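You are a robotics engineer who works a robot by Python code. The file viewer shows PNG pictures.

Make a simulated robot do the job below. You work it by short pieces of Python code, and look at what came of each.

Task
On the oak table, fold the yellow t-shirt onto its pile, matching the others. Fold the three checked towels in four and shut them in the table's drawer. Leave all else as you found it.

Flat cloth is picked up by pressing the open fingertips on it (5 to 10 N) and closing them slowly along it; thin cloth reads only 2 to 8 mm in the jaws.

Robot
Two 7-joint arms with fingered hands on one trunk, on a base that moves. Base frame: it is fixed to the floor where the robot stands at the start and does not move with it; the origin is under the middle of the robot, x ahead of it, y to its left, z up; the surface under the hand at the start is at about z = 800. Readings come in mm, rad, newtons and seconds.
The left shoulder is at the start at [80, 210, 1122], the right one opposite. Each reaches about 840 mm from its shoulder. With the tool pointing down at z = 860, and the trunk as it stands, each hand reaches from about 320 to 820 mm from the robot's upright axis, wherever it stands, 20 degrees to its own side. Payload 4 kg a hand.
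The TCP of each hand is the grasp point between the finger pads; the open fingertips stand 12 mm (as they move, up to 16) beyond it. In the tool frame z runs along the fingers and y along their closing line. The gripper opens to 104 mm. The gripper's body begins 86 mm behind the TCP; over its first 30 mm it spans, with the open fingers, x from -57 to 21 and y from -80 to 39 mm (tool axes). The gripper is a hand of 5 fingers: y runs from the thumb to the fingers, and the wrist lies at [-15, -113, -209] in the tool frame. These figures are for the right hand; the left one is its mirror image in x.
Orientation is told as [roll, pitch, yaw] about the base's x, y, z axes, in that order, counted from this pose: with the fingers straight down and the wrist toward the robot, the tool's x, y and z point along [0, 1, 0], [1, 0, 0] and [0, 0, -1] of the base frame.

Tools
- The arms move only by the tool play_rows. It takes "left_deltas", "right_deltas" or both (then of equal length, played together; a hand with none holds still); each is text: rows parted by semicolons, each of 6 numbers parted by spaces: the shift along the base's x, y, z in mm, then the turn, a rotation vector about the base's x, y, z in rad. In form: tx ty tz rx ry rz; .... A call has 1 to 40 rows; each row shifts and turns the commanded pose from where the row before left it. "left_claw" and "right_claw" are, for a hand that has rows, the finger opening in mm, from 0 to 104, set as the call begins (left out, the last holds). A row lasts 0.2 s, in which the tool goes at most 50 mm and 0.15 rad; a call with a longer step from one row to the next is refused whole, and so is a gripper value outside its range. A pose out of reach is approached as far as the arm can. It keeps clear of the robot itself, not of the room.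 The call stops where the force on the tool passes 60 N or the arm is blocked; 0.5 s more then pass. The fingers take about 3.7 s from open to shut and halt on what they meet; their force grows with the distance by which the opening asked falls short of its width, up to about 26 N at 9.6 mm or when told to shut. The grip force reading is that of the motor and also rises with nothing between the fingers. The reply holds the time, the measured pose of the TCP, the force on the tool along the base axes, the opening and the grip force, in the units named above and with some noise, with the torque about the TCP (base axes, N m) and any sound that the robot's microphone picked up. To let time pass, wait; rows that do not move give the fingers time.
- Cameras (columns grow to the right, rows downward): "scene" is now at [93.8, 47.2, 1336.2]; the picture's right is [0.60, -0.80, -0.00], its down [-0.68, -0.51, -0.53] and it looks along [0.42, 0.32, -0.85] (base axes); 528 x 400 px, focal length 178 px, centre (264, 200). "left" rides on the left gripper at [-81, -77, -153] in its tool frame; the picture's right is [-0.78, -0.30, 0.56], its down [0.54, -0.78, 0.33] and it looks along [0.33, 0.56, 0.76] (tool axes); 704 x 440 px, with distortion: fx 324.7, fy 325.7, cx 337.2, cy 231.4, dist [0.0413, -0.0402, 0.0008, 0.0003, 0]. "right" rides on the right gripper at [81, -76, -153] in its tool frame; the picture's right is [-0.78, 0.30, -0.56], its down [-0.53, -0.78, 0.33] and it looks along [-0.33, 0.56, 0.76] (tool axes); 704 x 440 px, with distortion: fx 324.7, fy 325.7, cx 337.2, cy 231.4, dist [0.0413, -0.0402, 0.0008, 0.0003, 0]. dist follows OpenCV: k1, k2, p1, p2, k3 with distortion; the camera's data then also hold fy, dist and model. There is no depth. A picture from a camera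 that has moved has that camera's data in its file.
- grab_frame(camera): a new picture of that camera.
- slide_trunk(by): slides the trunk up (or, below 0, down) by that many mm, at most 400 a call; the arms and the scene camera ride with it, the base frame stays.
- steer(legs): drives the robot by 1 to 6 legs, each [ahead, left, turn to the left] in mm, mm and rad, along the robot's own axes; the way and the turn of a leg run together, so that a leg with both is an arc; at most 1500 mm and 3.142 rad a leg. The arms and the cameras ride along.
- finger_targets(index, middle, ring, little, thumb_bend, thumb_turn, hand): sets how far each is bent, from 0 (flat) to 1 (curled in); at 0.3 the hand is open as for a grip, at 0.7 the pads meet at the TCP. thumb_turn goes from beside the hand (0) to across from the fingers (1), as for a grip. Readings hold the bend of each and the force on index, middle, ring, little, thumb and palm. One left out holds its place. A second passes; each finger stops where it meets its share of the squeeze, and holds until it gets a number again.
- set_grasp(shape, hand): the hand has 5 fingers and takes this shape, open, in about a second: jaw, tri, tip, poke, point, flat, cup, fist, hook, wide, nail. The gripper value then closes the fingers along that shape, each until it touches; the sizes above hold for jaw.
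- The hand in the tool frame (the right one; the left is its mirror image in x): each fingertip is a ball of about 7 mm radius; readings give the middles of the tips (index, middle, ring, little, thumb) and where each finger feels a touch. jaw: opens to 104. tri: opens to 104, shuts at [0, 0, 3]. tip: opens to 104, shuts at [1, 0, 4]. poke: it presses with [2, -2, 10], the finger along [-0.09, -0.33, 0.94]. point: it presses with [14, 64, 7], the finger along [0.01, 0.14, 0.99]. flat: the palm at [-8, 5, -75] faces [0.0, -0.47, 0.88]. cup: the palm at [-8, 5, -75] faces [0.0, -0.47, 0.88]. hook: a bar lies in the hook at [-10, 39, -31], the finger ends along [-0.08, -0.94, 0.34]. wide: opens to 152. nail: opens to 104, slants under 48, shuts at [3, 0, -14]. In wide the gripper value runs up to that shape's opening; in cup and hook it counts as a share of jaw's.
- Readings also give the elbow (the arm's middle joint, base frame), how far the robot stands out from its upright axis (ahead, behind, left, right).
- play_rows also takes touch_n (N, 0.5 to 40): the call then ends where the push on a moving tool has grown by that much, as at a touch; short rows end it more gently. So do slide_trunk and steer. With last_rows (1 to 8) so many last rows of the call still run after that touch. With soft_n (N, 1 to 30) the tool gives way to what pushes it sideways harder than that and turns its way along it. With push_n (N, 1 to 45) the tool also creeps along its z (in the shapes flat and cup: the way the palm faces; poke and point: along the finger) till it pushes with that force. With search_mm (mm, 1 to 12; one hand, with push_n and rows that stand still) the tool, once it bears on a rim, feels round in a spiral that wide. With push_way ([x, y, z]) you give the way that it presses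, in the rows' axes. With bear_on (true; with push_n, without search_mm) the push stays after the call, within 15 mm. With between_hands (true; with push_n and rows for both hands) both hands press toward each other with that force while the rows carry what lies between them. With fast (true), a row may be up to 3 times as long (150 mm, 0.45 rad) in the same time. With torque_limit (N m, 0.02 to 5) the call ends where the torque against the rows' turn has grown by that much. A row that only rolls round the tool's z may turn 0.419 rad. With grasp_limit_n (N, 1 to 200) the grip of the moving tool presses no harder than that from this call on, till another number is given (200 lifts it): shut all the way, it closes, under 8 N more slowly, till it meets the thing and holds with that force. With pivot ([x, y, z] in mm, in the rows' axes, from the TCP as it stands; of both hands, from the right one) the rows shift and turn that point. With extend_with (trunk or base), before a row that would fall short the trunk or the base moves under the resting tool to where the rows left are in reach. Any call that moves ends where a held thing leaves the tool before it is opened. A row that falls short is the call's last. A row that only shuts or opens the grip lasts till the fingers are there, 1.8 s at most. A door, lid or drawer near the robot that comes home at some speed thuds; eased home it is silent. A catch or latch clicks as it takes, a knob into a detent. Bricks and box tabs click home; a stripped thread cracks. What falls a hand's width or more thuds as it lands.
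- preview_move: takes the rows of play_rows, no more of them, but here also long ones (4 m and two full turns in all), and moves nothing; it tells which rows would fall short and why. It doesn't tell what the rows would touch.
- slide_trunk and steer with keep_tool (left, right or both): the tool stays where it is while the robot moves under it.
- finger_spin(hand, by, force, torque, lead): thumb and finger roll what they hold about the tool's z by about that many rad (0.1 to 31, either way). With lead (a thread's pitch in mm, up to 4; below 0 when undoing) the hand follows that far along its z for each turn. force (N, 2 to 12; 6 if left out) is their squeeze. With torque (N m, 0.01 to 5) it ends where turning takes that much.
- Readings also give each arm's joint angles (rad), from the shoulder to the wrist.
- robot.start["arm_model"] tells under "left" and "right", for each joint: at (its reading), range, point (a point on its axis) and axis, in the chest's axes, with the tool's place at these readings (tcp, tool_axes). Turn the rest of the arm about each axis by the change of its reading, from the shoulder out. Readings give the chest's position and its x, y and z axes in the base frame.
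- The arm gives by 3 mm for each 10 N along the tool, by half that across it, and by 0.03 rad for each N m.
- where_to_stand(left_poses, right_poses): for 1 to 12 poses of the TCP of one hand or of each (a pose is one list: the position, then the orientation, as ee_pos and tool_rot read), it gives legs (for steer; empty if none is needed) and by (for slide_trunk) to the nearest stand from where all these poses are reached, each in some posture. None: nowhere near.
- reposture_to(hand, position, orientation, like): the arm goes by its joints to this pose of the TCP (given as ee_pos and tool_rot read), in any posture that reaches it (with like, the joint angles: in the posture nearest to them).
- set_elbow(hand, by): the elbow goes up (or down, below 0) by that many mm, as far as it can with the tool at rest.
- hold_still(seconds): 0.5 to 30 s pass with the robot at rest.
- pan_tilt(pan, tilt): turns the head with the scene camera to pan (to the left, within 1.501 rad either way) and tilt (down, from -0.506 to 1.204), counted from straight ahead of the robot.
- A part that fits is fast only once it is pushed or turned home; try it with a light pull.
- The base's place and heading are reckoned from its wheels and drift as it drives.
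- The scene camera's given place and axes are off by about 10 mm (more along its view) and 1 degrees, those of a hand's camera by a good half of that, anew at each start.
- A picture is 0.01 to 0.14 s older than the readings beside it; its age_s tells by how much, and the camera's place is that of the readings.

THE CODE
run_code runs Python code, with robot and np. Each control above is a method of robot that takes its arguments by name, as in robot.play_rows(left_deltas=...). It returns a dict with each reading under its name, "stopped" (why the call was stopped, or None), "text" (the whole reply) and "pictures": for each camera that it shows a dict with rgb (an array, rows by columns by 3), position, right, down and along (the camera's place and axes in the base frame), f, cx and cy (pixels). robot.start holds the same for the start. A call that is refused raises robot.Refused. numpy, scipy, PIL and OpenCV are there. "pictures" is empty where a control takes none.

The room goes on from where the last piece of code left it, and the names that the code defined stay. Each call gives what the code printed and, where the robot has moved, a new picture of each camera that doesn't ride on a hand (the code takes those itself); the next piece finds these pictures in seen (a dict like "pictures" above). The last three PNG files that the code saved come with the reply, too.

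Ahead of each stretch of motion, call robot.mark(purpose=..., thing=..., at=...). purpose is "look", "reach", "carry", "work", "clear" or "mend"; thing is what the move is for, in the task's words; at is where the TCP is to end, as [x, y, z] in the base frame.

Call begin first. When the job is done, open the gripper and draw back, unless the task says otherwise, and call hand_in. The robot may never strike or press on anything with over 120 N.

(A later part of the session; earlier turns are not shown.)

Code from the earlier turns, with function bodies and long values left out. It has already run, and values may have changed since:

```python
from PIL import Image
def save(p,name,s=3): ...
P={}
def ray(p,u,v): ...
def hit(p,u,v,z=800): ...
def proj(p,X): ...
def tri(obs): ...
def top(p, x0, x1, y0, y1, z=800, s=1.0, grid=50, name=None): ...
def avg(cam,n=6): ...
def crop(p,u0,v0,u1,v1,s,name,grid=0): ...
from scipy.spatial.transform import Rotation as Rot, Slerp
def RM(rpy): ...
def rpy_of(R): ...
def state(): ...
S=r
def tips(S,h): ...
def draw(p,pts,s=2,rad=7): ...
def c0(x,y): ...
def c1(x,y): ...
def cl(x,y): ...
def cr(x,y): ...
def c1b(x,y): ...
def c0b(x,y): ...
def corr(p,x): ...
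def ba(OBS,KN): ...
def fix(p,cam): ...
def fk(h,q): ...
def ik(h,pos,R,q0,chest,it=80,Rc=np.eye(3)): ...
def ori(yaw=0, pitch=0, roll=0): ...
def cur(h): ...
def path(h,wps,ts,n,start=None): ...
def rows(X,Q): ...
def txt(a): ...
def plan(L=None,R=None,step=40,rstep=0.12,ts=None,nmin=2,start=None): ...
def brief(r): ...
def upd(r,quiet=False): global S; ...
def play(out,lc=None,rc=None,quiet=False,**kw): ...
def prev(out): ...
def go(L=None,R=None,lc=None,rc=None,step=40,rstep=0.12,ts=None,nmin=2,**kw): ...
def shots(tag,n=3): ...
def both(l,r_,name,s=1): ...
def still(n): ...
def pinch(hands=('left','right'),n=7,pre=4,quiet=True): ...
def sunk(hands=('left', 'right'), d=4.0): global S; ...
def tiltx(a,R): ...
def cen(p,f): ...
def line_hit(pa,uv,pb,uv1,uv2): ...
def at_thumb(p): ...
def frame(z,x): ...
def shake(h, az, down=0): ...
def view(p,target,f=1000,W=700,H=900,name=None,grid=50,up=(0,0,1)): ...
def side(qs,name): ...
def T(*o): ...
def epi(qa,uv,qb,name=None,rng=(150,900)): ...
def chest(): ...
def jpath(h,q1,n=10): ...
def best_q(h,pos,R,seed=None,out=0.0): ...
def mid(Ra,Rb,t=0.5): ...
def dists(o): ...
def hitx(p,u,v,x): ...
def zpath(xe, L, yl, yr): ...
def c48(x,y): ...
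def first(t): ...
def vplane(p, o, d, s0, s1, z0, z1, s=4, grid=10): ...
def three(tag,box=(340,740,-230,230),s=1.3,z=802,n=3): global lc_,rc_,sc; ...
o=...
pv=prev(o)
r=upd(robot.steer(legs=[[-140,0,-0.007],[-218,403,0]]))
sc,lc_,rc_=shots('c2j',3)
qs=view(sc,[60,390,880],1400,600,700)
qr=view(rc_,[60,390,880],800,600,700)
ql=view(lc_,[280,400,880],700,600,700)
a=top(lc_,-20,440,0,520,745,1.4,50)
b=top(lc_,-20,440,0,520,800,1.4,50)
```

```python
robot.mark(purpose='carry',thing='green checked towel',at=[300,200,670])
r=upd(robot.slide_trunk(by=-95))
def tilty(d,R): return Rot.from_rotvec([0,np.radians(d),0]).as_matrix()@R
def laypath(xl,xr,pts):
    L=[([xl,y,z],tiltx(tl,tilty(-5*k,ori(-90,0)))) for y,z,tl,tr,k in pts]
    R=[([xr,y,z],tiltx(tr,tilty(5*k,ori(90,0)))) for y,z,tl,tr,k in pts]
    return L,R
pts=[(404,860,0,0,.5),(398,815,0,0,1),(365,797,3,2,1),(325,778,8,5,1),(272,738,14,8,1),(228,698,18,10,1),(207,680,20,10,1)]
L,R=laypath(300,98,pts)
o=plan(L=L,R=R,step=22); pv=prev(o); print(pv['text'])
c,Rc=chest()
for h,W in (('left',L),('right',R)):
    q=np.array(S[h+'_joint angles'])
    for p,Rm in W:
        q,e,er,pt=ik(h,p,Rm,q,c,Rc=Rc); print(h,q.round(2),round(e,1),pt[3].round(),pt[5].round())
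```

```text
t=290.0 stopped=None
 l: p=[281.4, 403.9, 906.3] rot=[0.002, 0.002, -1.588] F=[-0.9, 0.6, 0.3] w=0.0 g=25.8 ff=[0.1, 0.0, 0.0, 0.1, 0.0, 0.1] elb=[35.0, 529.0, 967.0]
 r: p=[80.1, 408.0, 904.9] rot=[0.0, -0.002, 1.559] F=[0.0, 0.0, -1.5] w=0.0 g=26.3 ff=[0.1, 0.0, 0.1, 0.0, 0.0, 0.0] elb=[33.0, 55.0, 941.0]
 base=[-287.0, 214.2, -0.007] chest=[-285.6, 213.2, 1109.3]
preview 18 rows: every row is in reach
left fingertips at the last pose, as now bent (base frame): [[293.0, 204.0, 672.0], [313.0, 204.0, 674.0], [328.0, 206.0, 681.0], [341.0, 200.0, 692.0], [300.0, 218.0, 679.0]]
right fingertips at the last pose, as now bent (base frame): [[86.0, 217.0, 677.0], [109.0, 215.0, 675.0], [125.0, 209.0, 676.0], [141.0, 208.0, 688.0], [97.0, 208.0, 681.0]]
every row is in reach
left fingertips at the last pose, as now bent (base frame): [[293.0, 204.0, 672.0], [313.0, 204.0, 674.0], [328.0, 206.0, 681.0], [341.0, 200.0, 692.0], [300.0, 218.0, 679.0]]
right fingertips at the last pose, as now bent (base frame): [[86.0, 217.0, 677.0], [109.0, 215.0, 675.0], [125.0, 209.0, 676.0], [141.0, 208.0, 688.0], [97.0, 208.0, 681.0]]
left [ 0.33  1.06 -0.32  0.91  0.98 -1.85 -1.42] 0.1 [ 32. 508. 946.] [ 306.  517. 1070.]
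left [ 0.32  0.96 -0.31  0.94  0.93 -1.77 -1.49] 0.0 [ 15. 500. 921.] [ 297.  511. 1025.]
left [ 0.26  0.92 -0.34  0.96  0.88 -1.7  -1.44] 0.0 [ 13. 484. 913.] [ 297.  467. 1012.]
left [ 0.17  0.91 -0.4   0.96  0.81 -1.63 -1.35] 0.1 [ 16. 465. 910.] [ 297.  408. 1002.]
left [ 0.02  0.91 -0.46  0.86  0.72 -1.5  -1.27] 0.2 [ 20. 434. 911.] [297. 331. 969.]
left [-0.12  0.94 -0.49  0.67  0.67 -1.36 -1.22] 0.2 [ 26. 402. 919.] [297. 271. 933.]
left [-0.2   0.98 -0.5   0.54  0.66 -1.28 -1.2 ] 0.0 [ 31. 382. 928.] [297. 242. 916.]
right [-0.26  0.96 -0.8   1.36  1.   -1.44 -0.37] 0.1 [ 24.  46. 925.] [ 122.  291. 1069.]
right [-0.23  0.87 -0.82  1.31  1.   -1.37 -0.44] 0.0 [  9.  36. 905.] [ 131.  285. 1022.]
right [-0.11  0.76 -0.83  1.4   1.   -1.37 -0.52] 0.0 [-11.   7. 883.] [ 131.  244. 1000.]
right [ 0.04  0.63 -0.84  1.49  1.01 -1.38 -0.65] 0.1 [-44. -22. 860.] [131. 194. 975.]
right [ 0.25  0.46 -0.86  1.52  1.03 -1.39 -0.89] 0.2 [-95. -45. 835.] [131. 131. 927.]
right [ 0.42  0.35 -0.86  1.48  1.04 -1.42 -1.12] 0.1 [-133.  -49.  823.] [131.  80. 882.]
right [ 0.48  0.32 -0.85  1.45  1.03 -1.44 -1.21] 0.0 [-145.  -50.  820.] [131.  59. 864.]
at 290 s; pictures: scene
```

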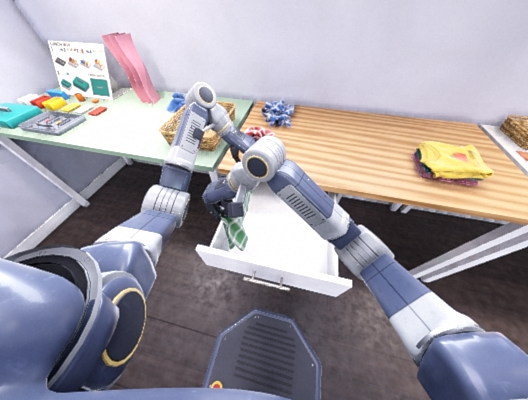

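```python
pts=[(405,897,0,0,.4),(404,850,0,0,1),(400,815,0,0,1),(365,798,3,2,1),(325,780,8,5,1),(296,758,11,7,1)]
L,R=laypath(300,98,pts)
o=plan(L=L,R=R,step=20)
play(o)
sc,lc_,rc_=shots('c2k',3); both(lc_,rc_,'both.png')
ims=[top(p,20,400,30,490,652,1.3,50) for p in (sc,lc_,rc_)]
Image.fromarray(np.hstack(ims)).save('top.png')
```

```text
t=294.4 stopped=None
 l: p=[300.0, 295.7, 756.6] rot=[0.091, 0.192, -1.567] F=[-1.3, 0.7, 1.4] w=0.0 g=25.6 ff=[0.0, 0.0, 0.0, 0.1, 0.1, 0.1] elb=[18.0, 467.0, 915.0]
 r: p=[98.0, 296.1, 757.1] rot=[0.089, -0.122, 1.569] F=[-0.3, 1.0, -1.0] w=0.0 g=25.9 ff=[0.1, 0.1, 0.0, 0.0, 0.1, 0.0] elb=[-76.0, -34.0, 843.0]
 base=[-287.0, 214.2, -0.007] chest=[-285.6, 212.4, 1109.3]
at 295 s; pictures: scene, both.png, top.png
```

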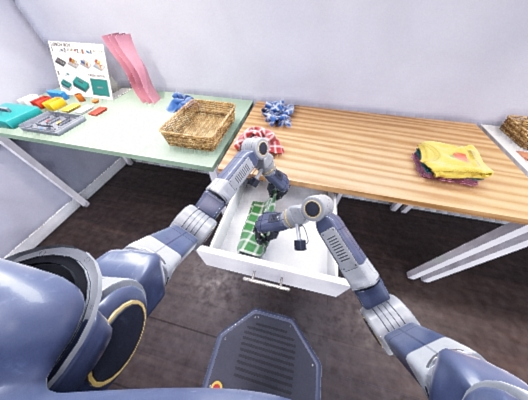

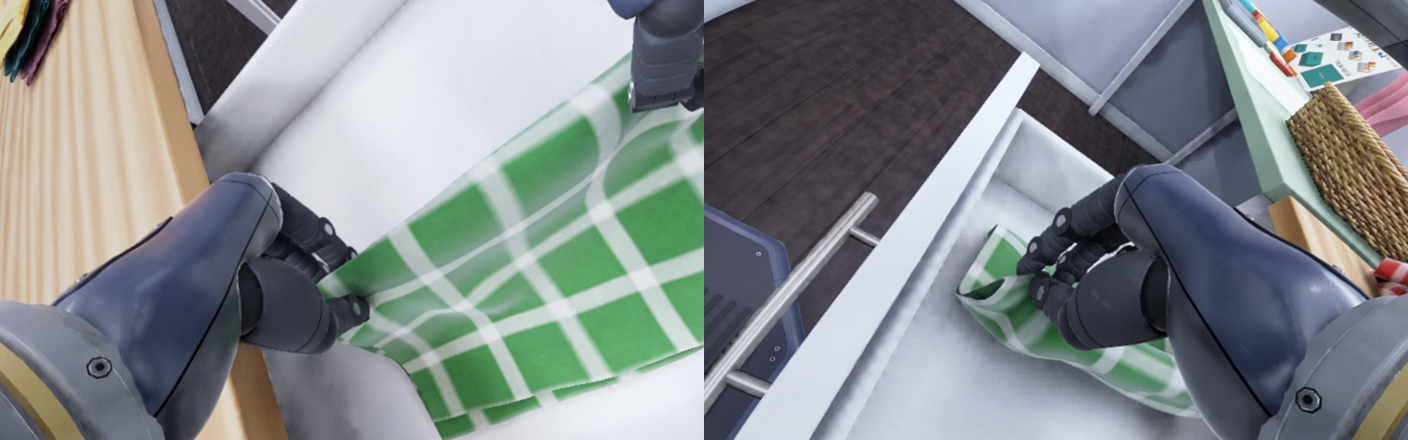

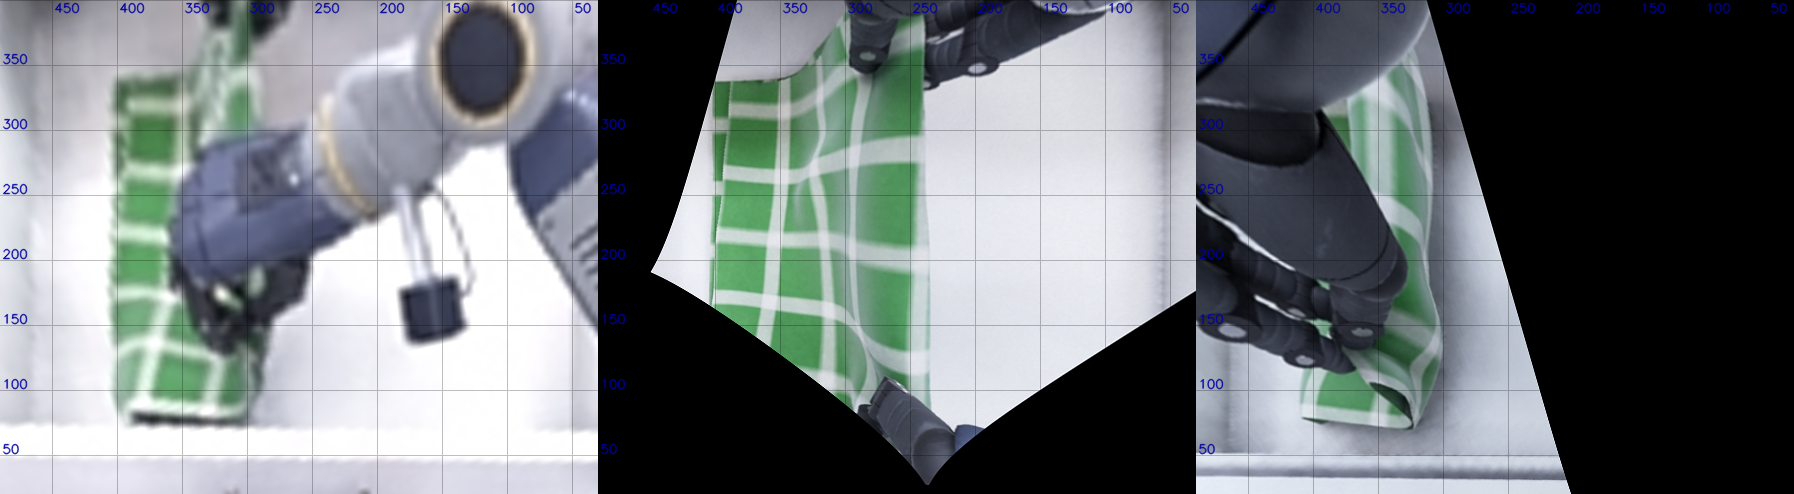

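```python
sc,lc_,rc_=shots('c2k',6)
qr=view(rc_,[100,340,680],1000,800,700); qs=view(sc,[130,340,680],2000,800,700)
side([qs,qr],'v.png')
crop(lc_,360,300,704,440,4,'l.png')
```

```text
at 299 s; pictures: v.png, l.png
```

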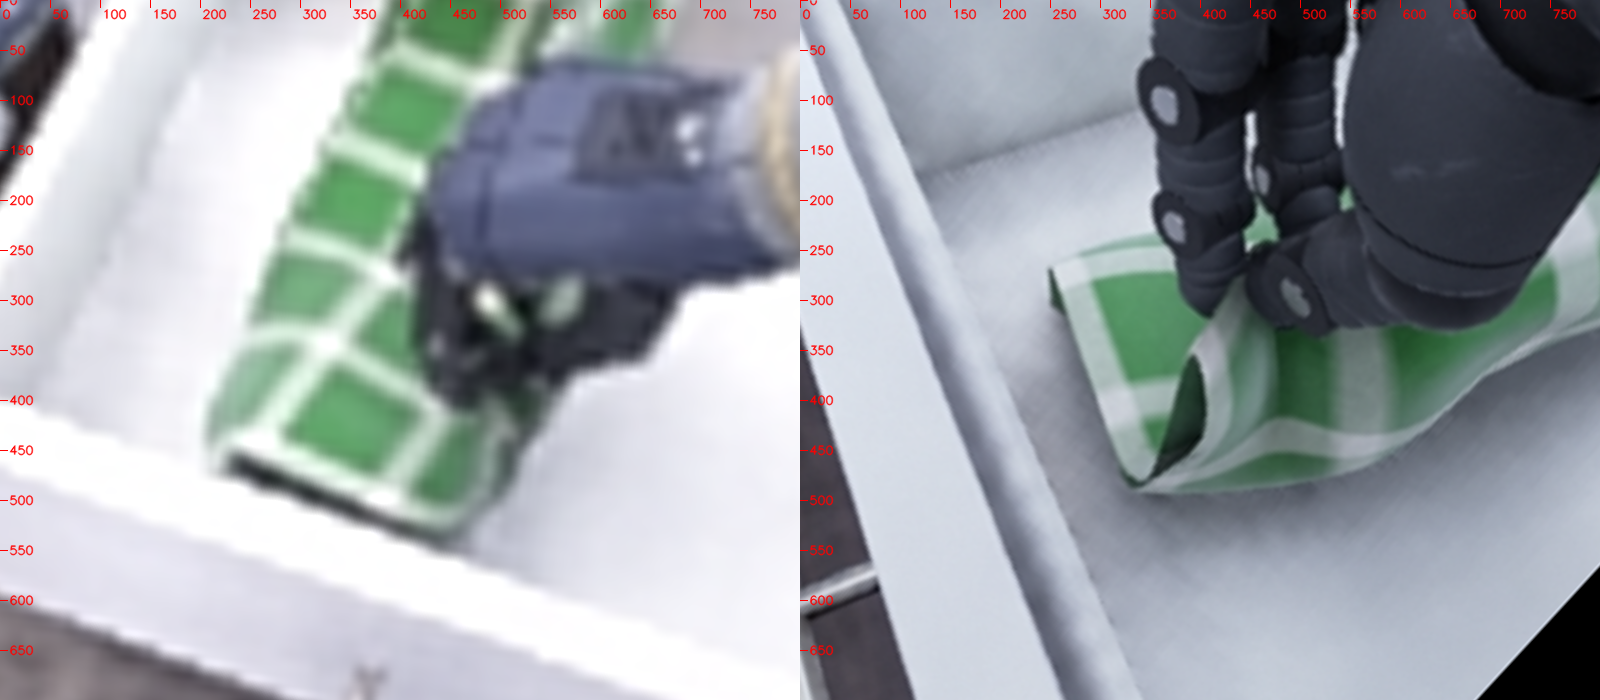

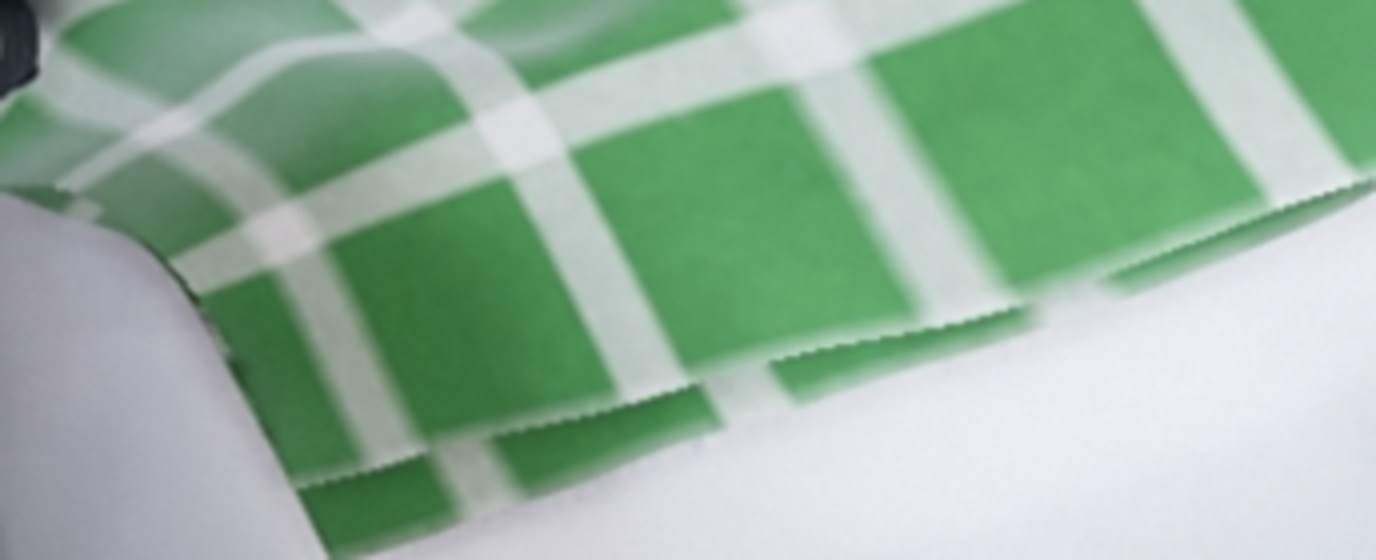

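```python
T((qr,265,278),(qs,252,440)); T((qr,310,410),(qs,392,500)); T((qr,335,487),(qs,455,533)); T((qr,258,308),(qs,218,472))
qr2=view(rc_,[85,380,665],2400,800,700); qs2=view(sc,[90,380,665],4000,800,700)
for q in (qr2,qs2):
    g=q['shown'].astype(float); q['shown']=(255*(g/255)**0.75).astype(np.uint8)
side([qs2,qr2],'v.png')
```

```text
[ 75.9 375.7 685.8] [0.9, 0.9]
[ 66.3 320.1 702. ] [0.3, 0.3]
[ 61.8 296.4 705.9] [1.3, 1.3]
[ 74.4 390.7 652.7] [0.9, 0.9]
at 299 s; pictures: v.png
```

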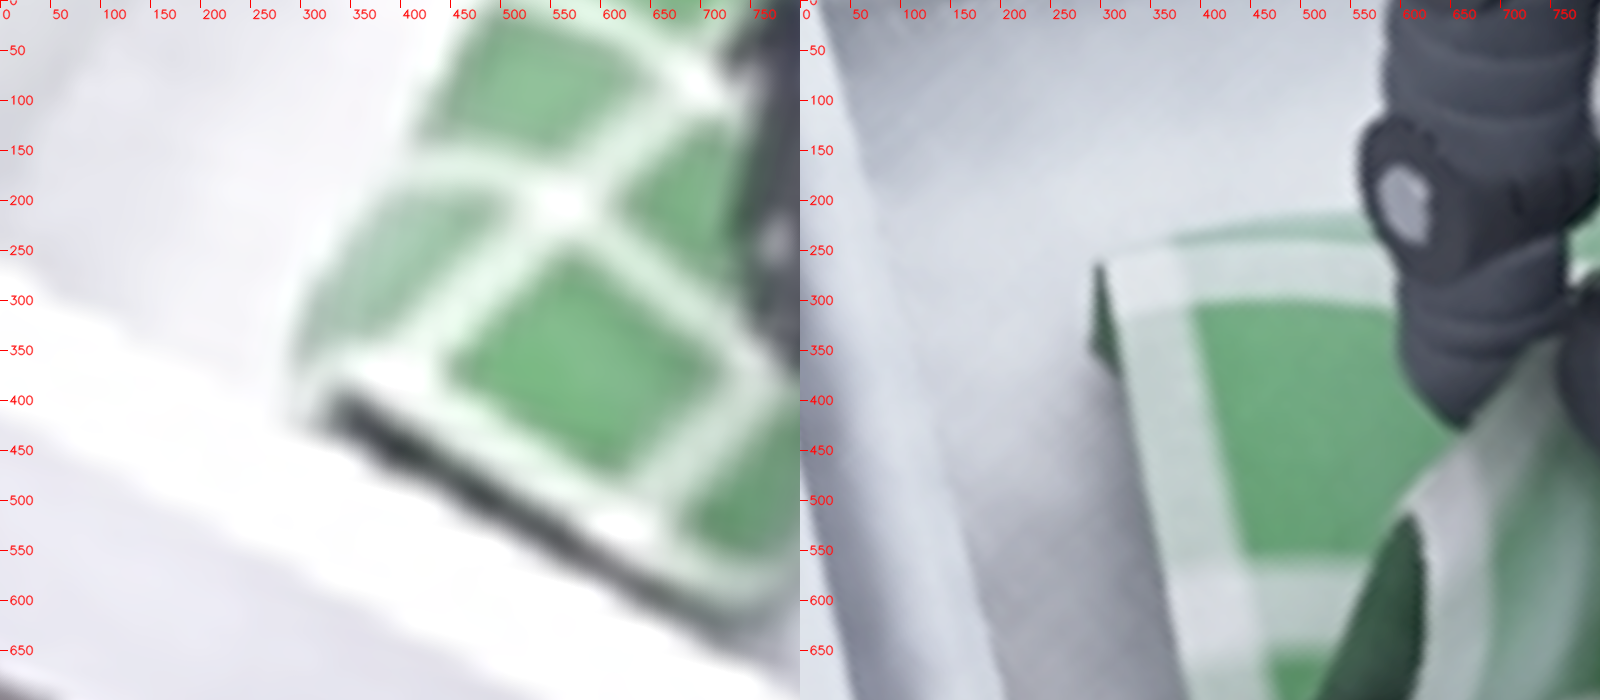

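```python
pts=[(255,738,15,8,1),(220,705,18,10,1),(198,680,20,10,1)]
L,R=laypath(301,97,pts)
o=plan(L=L,R=R,step=18)
play(o)
sc,lc_,rc_=shots('c2l',3); both(lc_,rc_,'both.png')
ims=[top(p,20,400,30,490,655,1.3,50) for p in (sc,lc_,rc_)]
Image.fromarray(np.hstack(ims)).save('top.png')
```

```text
t=303.7 stopped=None
 l: p=[301.5, 197.2, 680.1] rot=[0.085, 0.347, -1.574] F=[-2.5, 0.9, 2.3] w=0.0 g=26.1 ff=[0.0, 0.0, 0.1, 0.0, 0.0, 0.0] elb=[39.0, 386.0, 941.0]
 r: p=[96.9, 197.6, 680.6] rot=[0.089, -0.171, 1.569] F=[-0.7, 0.7, 0.3] w=0.0 g=26.0 ff=[0.0, 0.0, 0.1, 0.1, 0.0, 0.0] elb=[-154.0, -43.0, 818.0]
 base=[-287.0, 214.2, -0.007] chest=[-285.8, 211.7, 1110.0]
at 304 s; pictures: scene, both.png, top.png
```

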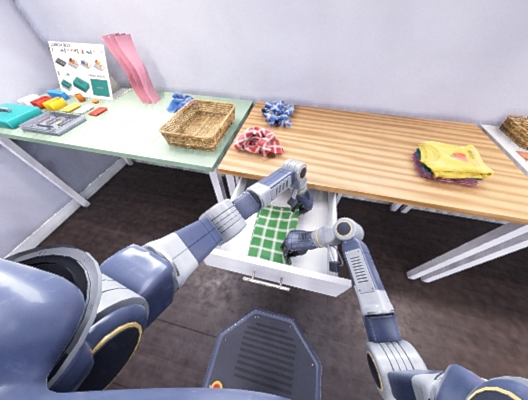

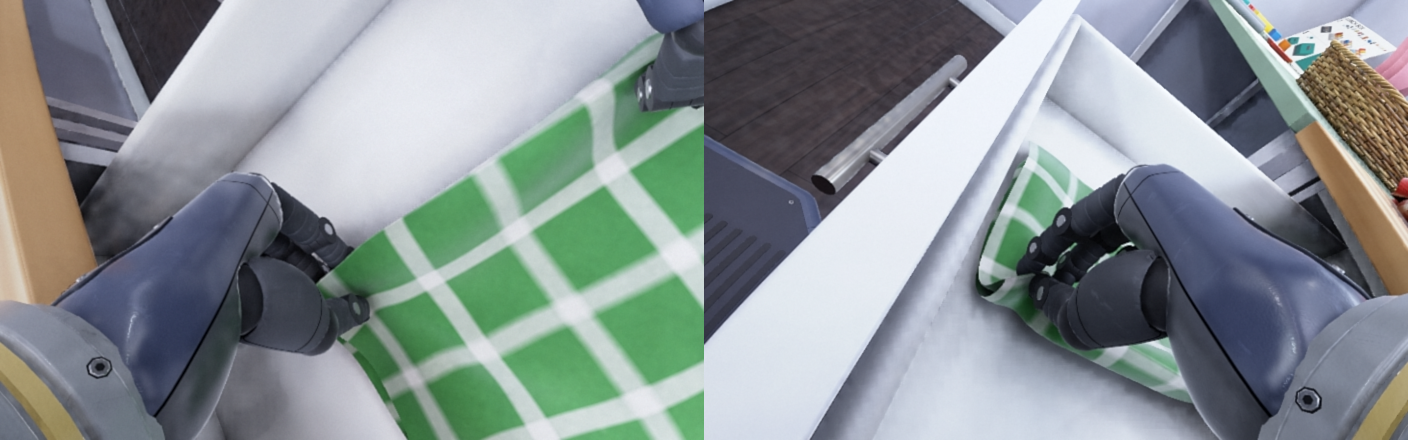

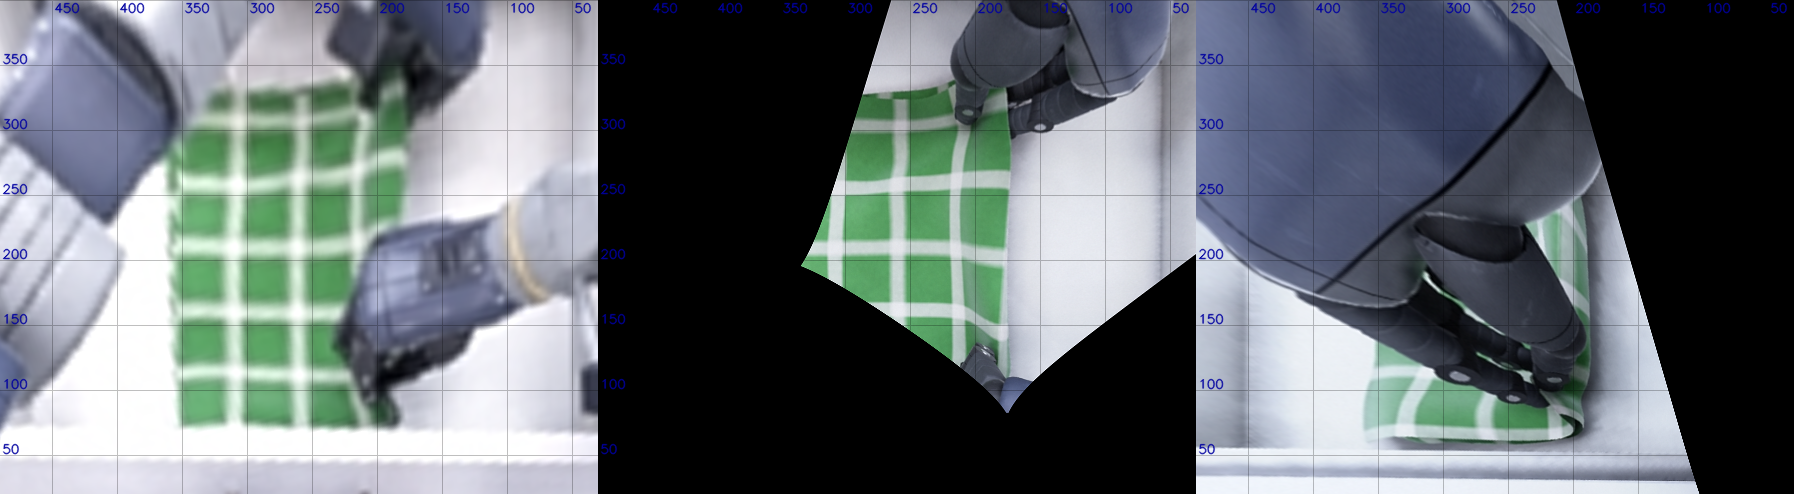

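```python
robot.mark(purpose='clear',thing='green checked towel',at=[296,190,880])
dz=txt(np.array([[0,-2,-2,0,0,0]]*2+[[0,0,0,0,0,0]]))
upd(robot.play_rows(left_deltas=dz,right_deltas=dz,left_claw=30,right_claw=30),True)
L,R=laypath(300,98,[(176,682,20,10,1),(160,705,20,10,1),(160,760,16,8,1),(185,880,5,3,0.5)])
o=plan(L=L,R=R,step=26); pv=prev(o)
play(o,34,34)
sc,lc_,rc_=shots('c2m',3); both(lc_,rc_,'both.png')
ims=[top(p,20,400,30,490,658,1.3,50) for p in (sc,lc_,rc_)]
Image.fromarray(np.hstack(ims)).save('top.png')
```

```text
preview 10 rows: every row is in reach
left fingertips at the last pose, as now bent (base frame): [[294.0, 164.0, 874.0], [311.0, 164.0, 875.0], [327.0, 163.0, 879.0], [342.0, 160.0, 891.0], [300.0, 209.0, 879.0]]
right fingertips at the last pose, as now bent (base frame): [[92.0, 208.0, 878.0], [109.0, 208.0, 877.0], [126.0, 208.0, 879.0], [141.0, 210.0, 891.0], [98.0, 162.0, 875.0]]
t=307.8 stopped=None
 l: p=[299.9, 186.4, 879.7] rot=[0.04, 0.089, -1.571] F=[-0.8, 0.0, 0.5] w=35.6 g=0.0 ff=[0.0, 0.0, 0.0, 0.0, 0.0, 0.0] elb=[63.0, 415.0, 978.0]
 r: p=[97.5, 185.6, 880.3] rot=[0.051, -0.052, 1.576] F=[0.1, -0.2, -1.3] w=30.2 g=0.1 ff=[0.0, 0.0, 0.1, 0.0, 0.0, 0.0] elb=[-43.0, -71.0, 870.0]
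 base=[-287.0, 214.2, -0.007] chest=[-285.4, 211.8, 1108.8]
at 308 s; pictures: scene, both.png, top.png
```

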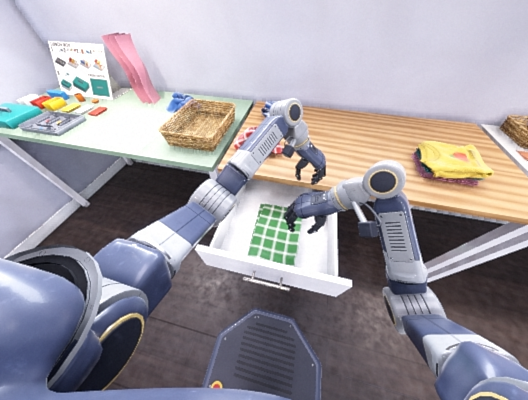

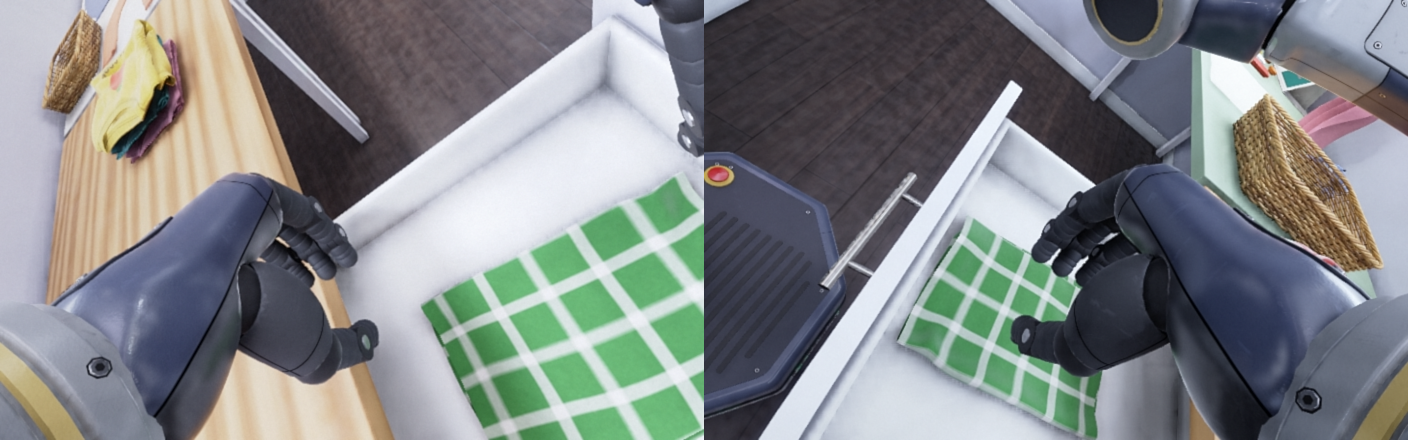

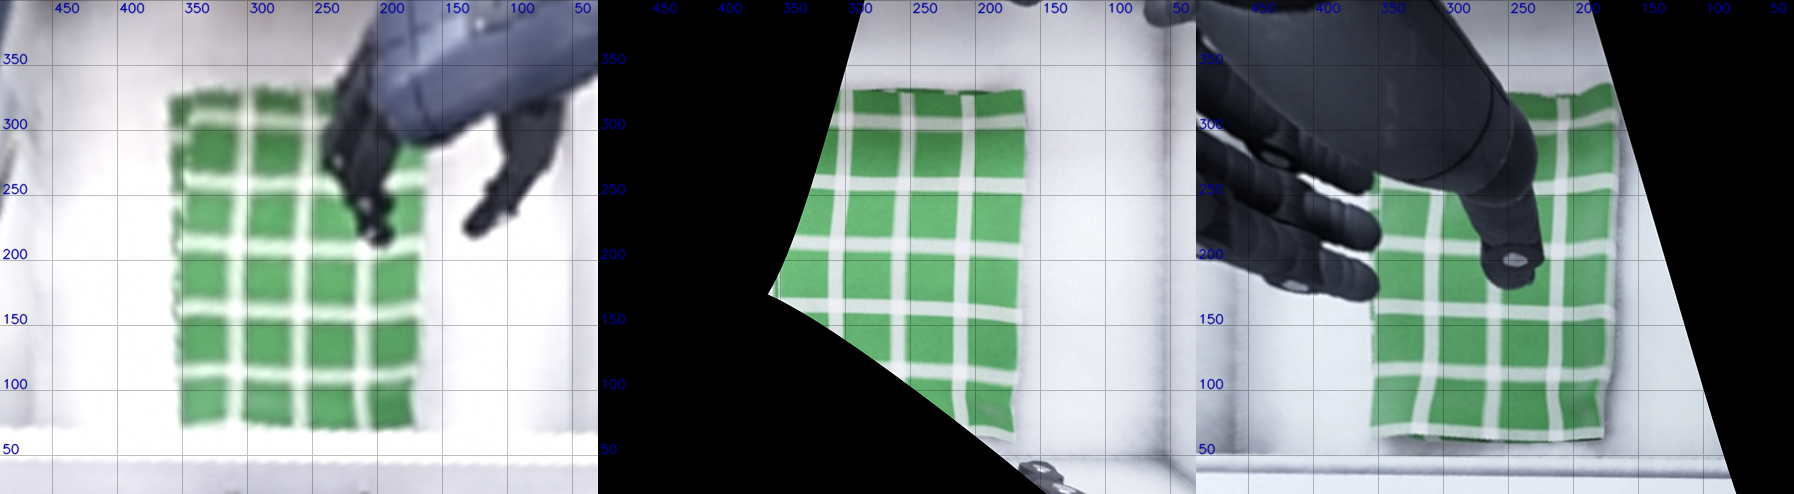

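```python
print(list(P.keys()))
tg=[585,430,830]
qs=[]
for k,cam,f in (('rc2g','right',1300),('rc2b','right',1300),('lc2j','left',1100)):
    qs.append(view(fix(P[k],cam),tg,f,620,620))
side(qs,'v.png'); QA=qs
qs=[]
for k,cam,f in (('sc2l','scene',1900),('sc2h','scene',1900),('sc2k','scene',1900)):
    qs.append(view(fix(P[k],cam),tg,f,620,620))
side(qs,'s.png'); QB=qs
```

```text
['s0', 'l0', 'r0', 's1', 's2', 'l2', 'r2', 's3', 'l3', 'r3', 's4', 'l4', 'r4', 's5', 'l5', 'r5', 's6', 'l6', 'r6', 's7', 'l7', 'r7', 's8', 'l8', 'r8', 's9', 'l9', 'r9', 's10', 'l10', 'r10', 's11', 'l11', 'r11', 's12', 'l12', 'r12', 's13', 'l13', 'r13', 's14', 'l14', 'r14', 's15', 'l15', 'r15', 's16', 'l16', 'r16', 's17', 'l17', 'r17', 's18', 'l18', 'r18', 's19', 'l19', 'r19', 's20', 'l20', 'r20', 's21', 'l21', 'r21', 's22', 'l22', 'r22', 's23', 'l23', 'r23', 's24', 'l24', 'r24', 's25', 'l25', 'r25', 's26', 'l26', 'r26', 's27', 'l27', 'r27', 's28', 'l28', 'r28', 's29', 'l29', 'r29', 's30', 'l30', 'r30', 's32', 'l32', 'r32', 's33', 'l33', 'r33', 's34', 'l34', 'r34', 's35', 'l35', 'r35', 's36', 'l36', 'r36', 's37', 'l37', 'r37', 's38', 'l38', 'r38', 's39', 'l39', 'r39', 's40', 'l40', 'r40', 's41', 'l41', 'r41', 's42', 'l42', 'r42', 's43', 'l43', 'r43', 's44', 'l44', 'r44', 's45', 'l45', 'r45', 's46', 'l46', 'r46', 's47', 'l47', 'r47', 's48', 'l48', 'r48', 's49', 'l49', 'r49', 'sc2a', 'lc2a', 'rc2a', 'sc2b', 'lc2b', 'rc2b', 'sc2c', 'lc2c', 'rc2c', 'sc2d', 'lc2d', 'rc2d', 'sc2e', 'lc2e', 'rc2e', 'sc2f', 'lc2f', 'rc2f', 'sc2g', 'lc2g', 'rc2g', 'sc2h0', 'lc2h0', 'rc2h0', 'sc2h', 'lc2h', 'rc2h', 'sc2i', 'lc2i', 'rc2i', 'sc2j', 'lc2j', 'rc2j', 'sc2k', 'lc2k', 'rc2k', 'sc2l', 'lc2l', 'rc2l', 'sc2m', 'lc2m', 'rc2m']
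at 308 s; pictures: v.png, s.png
```

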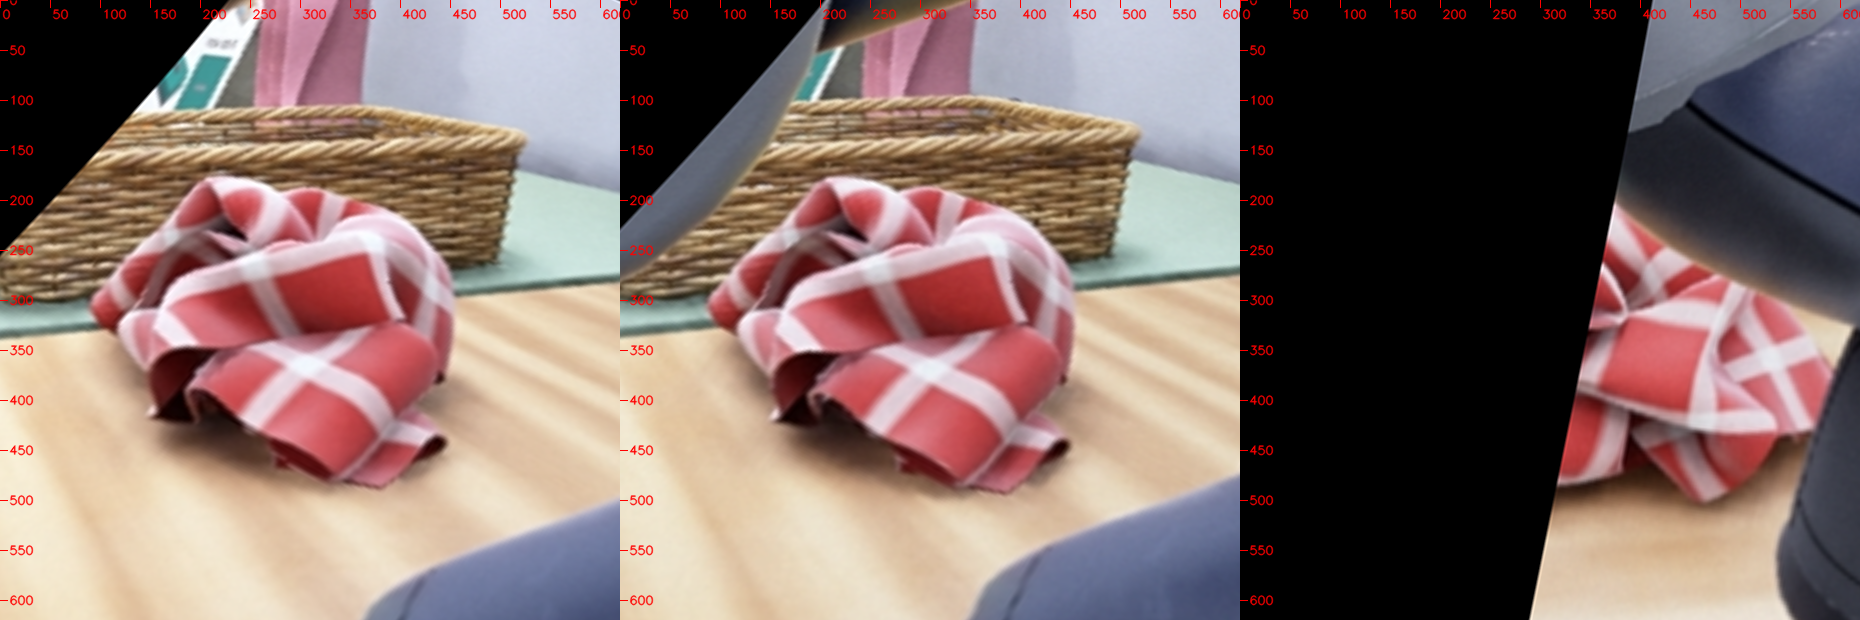

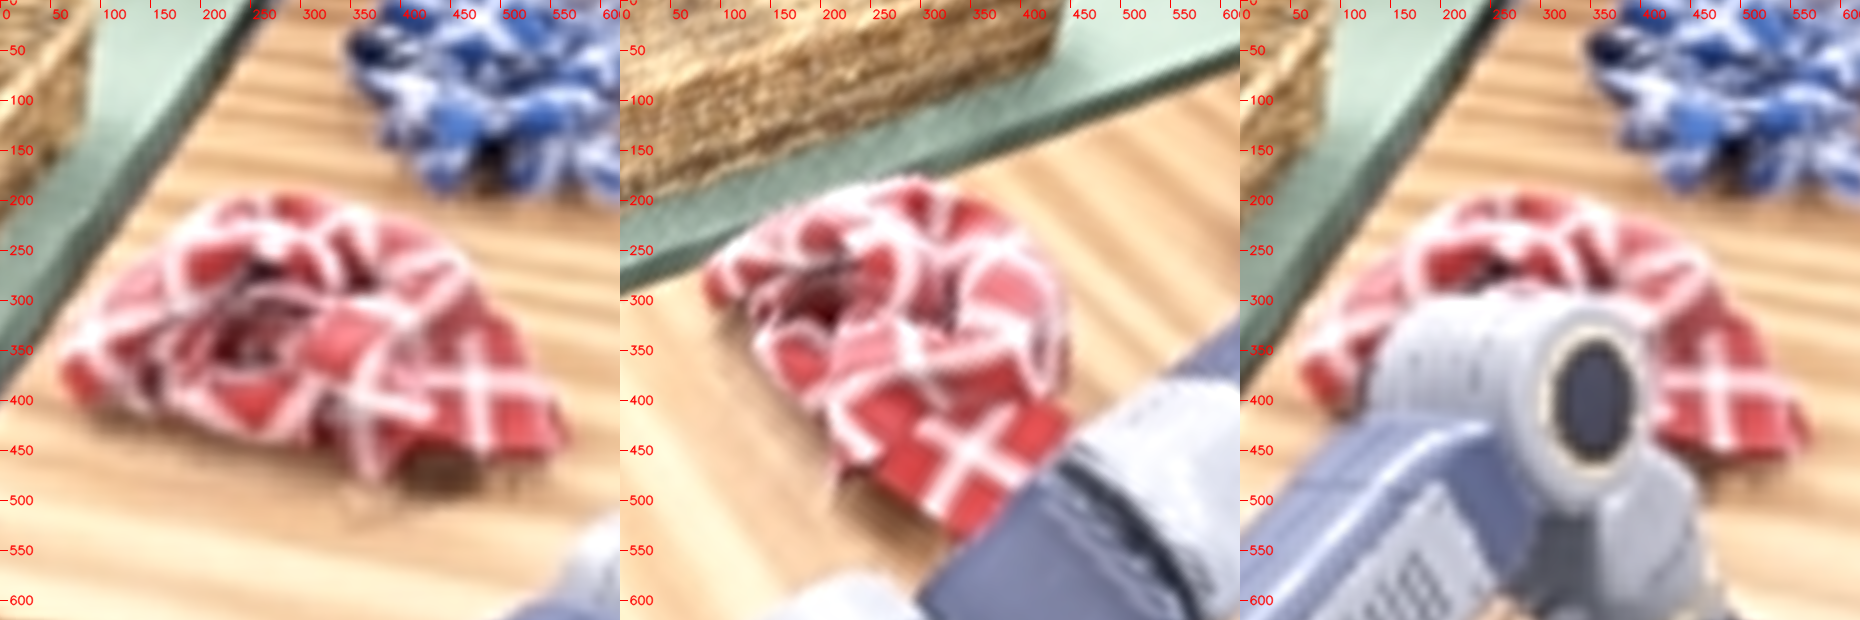

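```python
T((QA[0],150,416),(QA[2],466,501),(QB[0],377,486))
T((QA[0],150,416),(QA[2],466,501))
for uv in ((150,416),(385,488),(445,442),(335,483),(275,466),(190,421)): print(uv,hit(QA[0],*uv,803).round())
# which stored hand pictures see the red towel, and from where?
c=[]
for k,p in P.items():
    if k[0] in 'lr' and isinstance(p,dict) and 'position' in p:
        q=fix(p,'left' if k[0]=='l' else 'right'); uv=proj(q,[540,380,820])
        if 0<uv[0]<704 and 0<uv[1]<440:
            u,v=uv.astype(int); w=p['rgb'][max(0,v-25):v+25,max(0,u-25):u+25].astype(int)
            red=((w[...,0]>w[...,1]+50)&(abs(w[...,1]-w[...,2])<25)).mean()
            if red>0.1: c.append((round(np.linalg.norm(q['position']-[540,380,820])),k,q['position'].round(),round(red,2)))
for x in sorted(c,key=lambda t:t[0]): print(x)
```

```text
[491.3 375.9 803.4] [3.7, 3.9, 1.5]
[491.2 377.2 803.4] [3.7, 3.7]
(150, 416) [496. 386. 803.]
(385, 488) [549. 275. 803.]
(445, 442) [592. 311. 803.]
(335, 483) [535. 286. 803.]
(275, 466) [522. 311. 803.]
(190, 421) [509. 373. 803.]
(306, 'r13', array([425., 136., 965.]), np.float64(0.63))
(336, 'r12', array([ 426.,  132., 1017.]), np.float64(0.58))
(363, 'l0', array([ 253.,  299., 1027.]), np.float64(0.53))
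(490, 'lc2j', array([ 203.,  481., 1160.]), np.float64(0.54))
(499, 'r16', array([430., -83., 969.]), np.float64(0.6))
(508, 'l44', array([109., 161., 976.]), np.float64(0.16))
(516, 'r15', array([ 429.,  -78., 1031.]), np.float64(0.64))
(537, 'rc2b', array([ 358., -101.,  973.]), np.float64(0.56))
(537, 'rc2g', array([ 364., -107.,  964.]), np.float64(0.57))
(538, 'rc2h0', array([ 365., -108.,  964.]), np.float64(0.55))
(546, 'rc2d', array([ 358.,  -99., 1008.]), np.float64(0.55))
(553, 'rc2h', array([ 366., -105., 1020.]), np.float64(0.59))
(559, 'r49', array([ 364.,  -97., 1052.]), np.float64(0.3))
(559, 'rc2a', array([ 364.,  -97., 1052.]), np.float64(0.29))
(560, 'rc2c', array([ 358., -101., 1043.]), np.float64(0.25))
(566, 'r17', array([ 430.,   -7., 1218.]), np.float64(0.6))
(595, 'l47', array([ -8., 167., 726.]), np.float64(0.1))
(595, 'rc2i', array([ 363.,  -81., 1151.]), np.float64(0.21))
(689, 'r14', array([ 427., -288.,  948.]), np.float64(0.46))
(842, 'r37', array([ 260., -288., 1248.]), np.float64(0.13))
(978, 'r19', array([ 427., -577.,  990.]), np.float64(0.46))
at 308 s; pictures: none, as the robot has not moved
```

```python
tg=[540,360,820]
QC=[view(fix(P[k],cam),tg,f,900,760) for k,cam,f in (('r13','right',1200),('l0','left',1400))]
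side(QC,'v.png')
QD=[view(fix(P[k],cam),tg,f,900,760) for k,cam,f in (('r12','right',1300),('r17','right',2200))]
side(QD,'s.png')
```

```text
at 308 s; pictures: v.png, s.png
```

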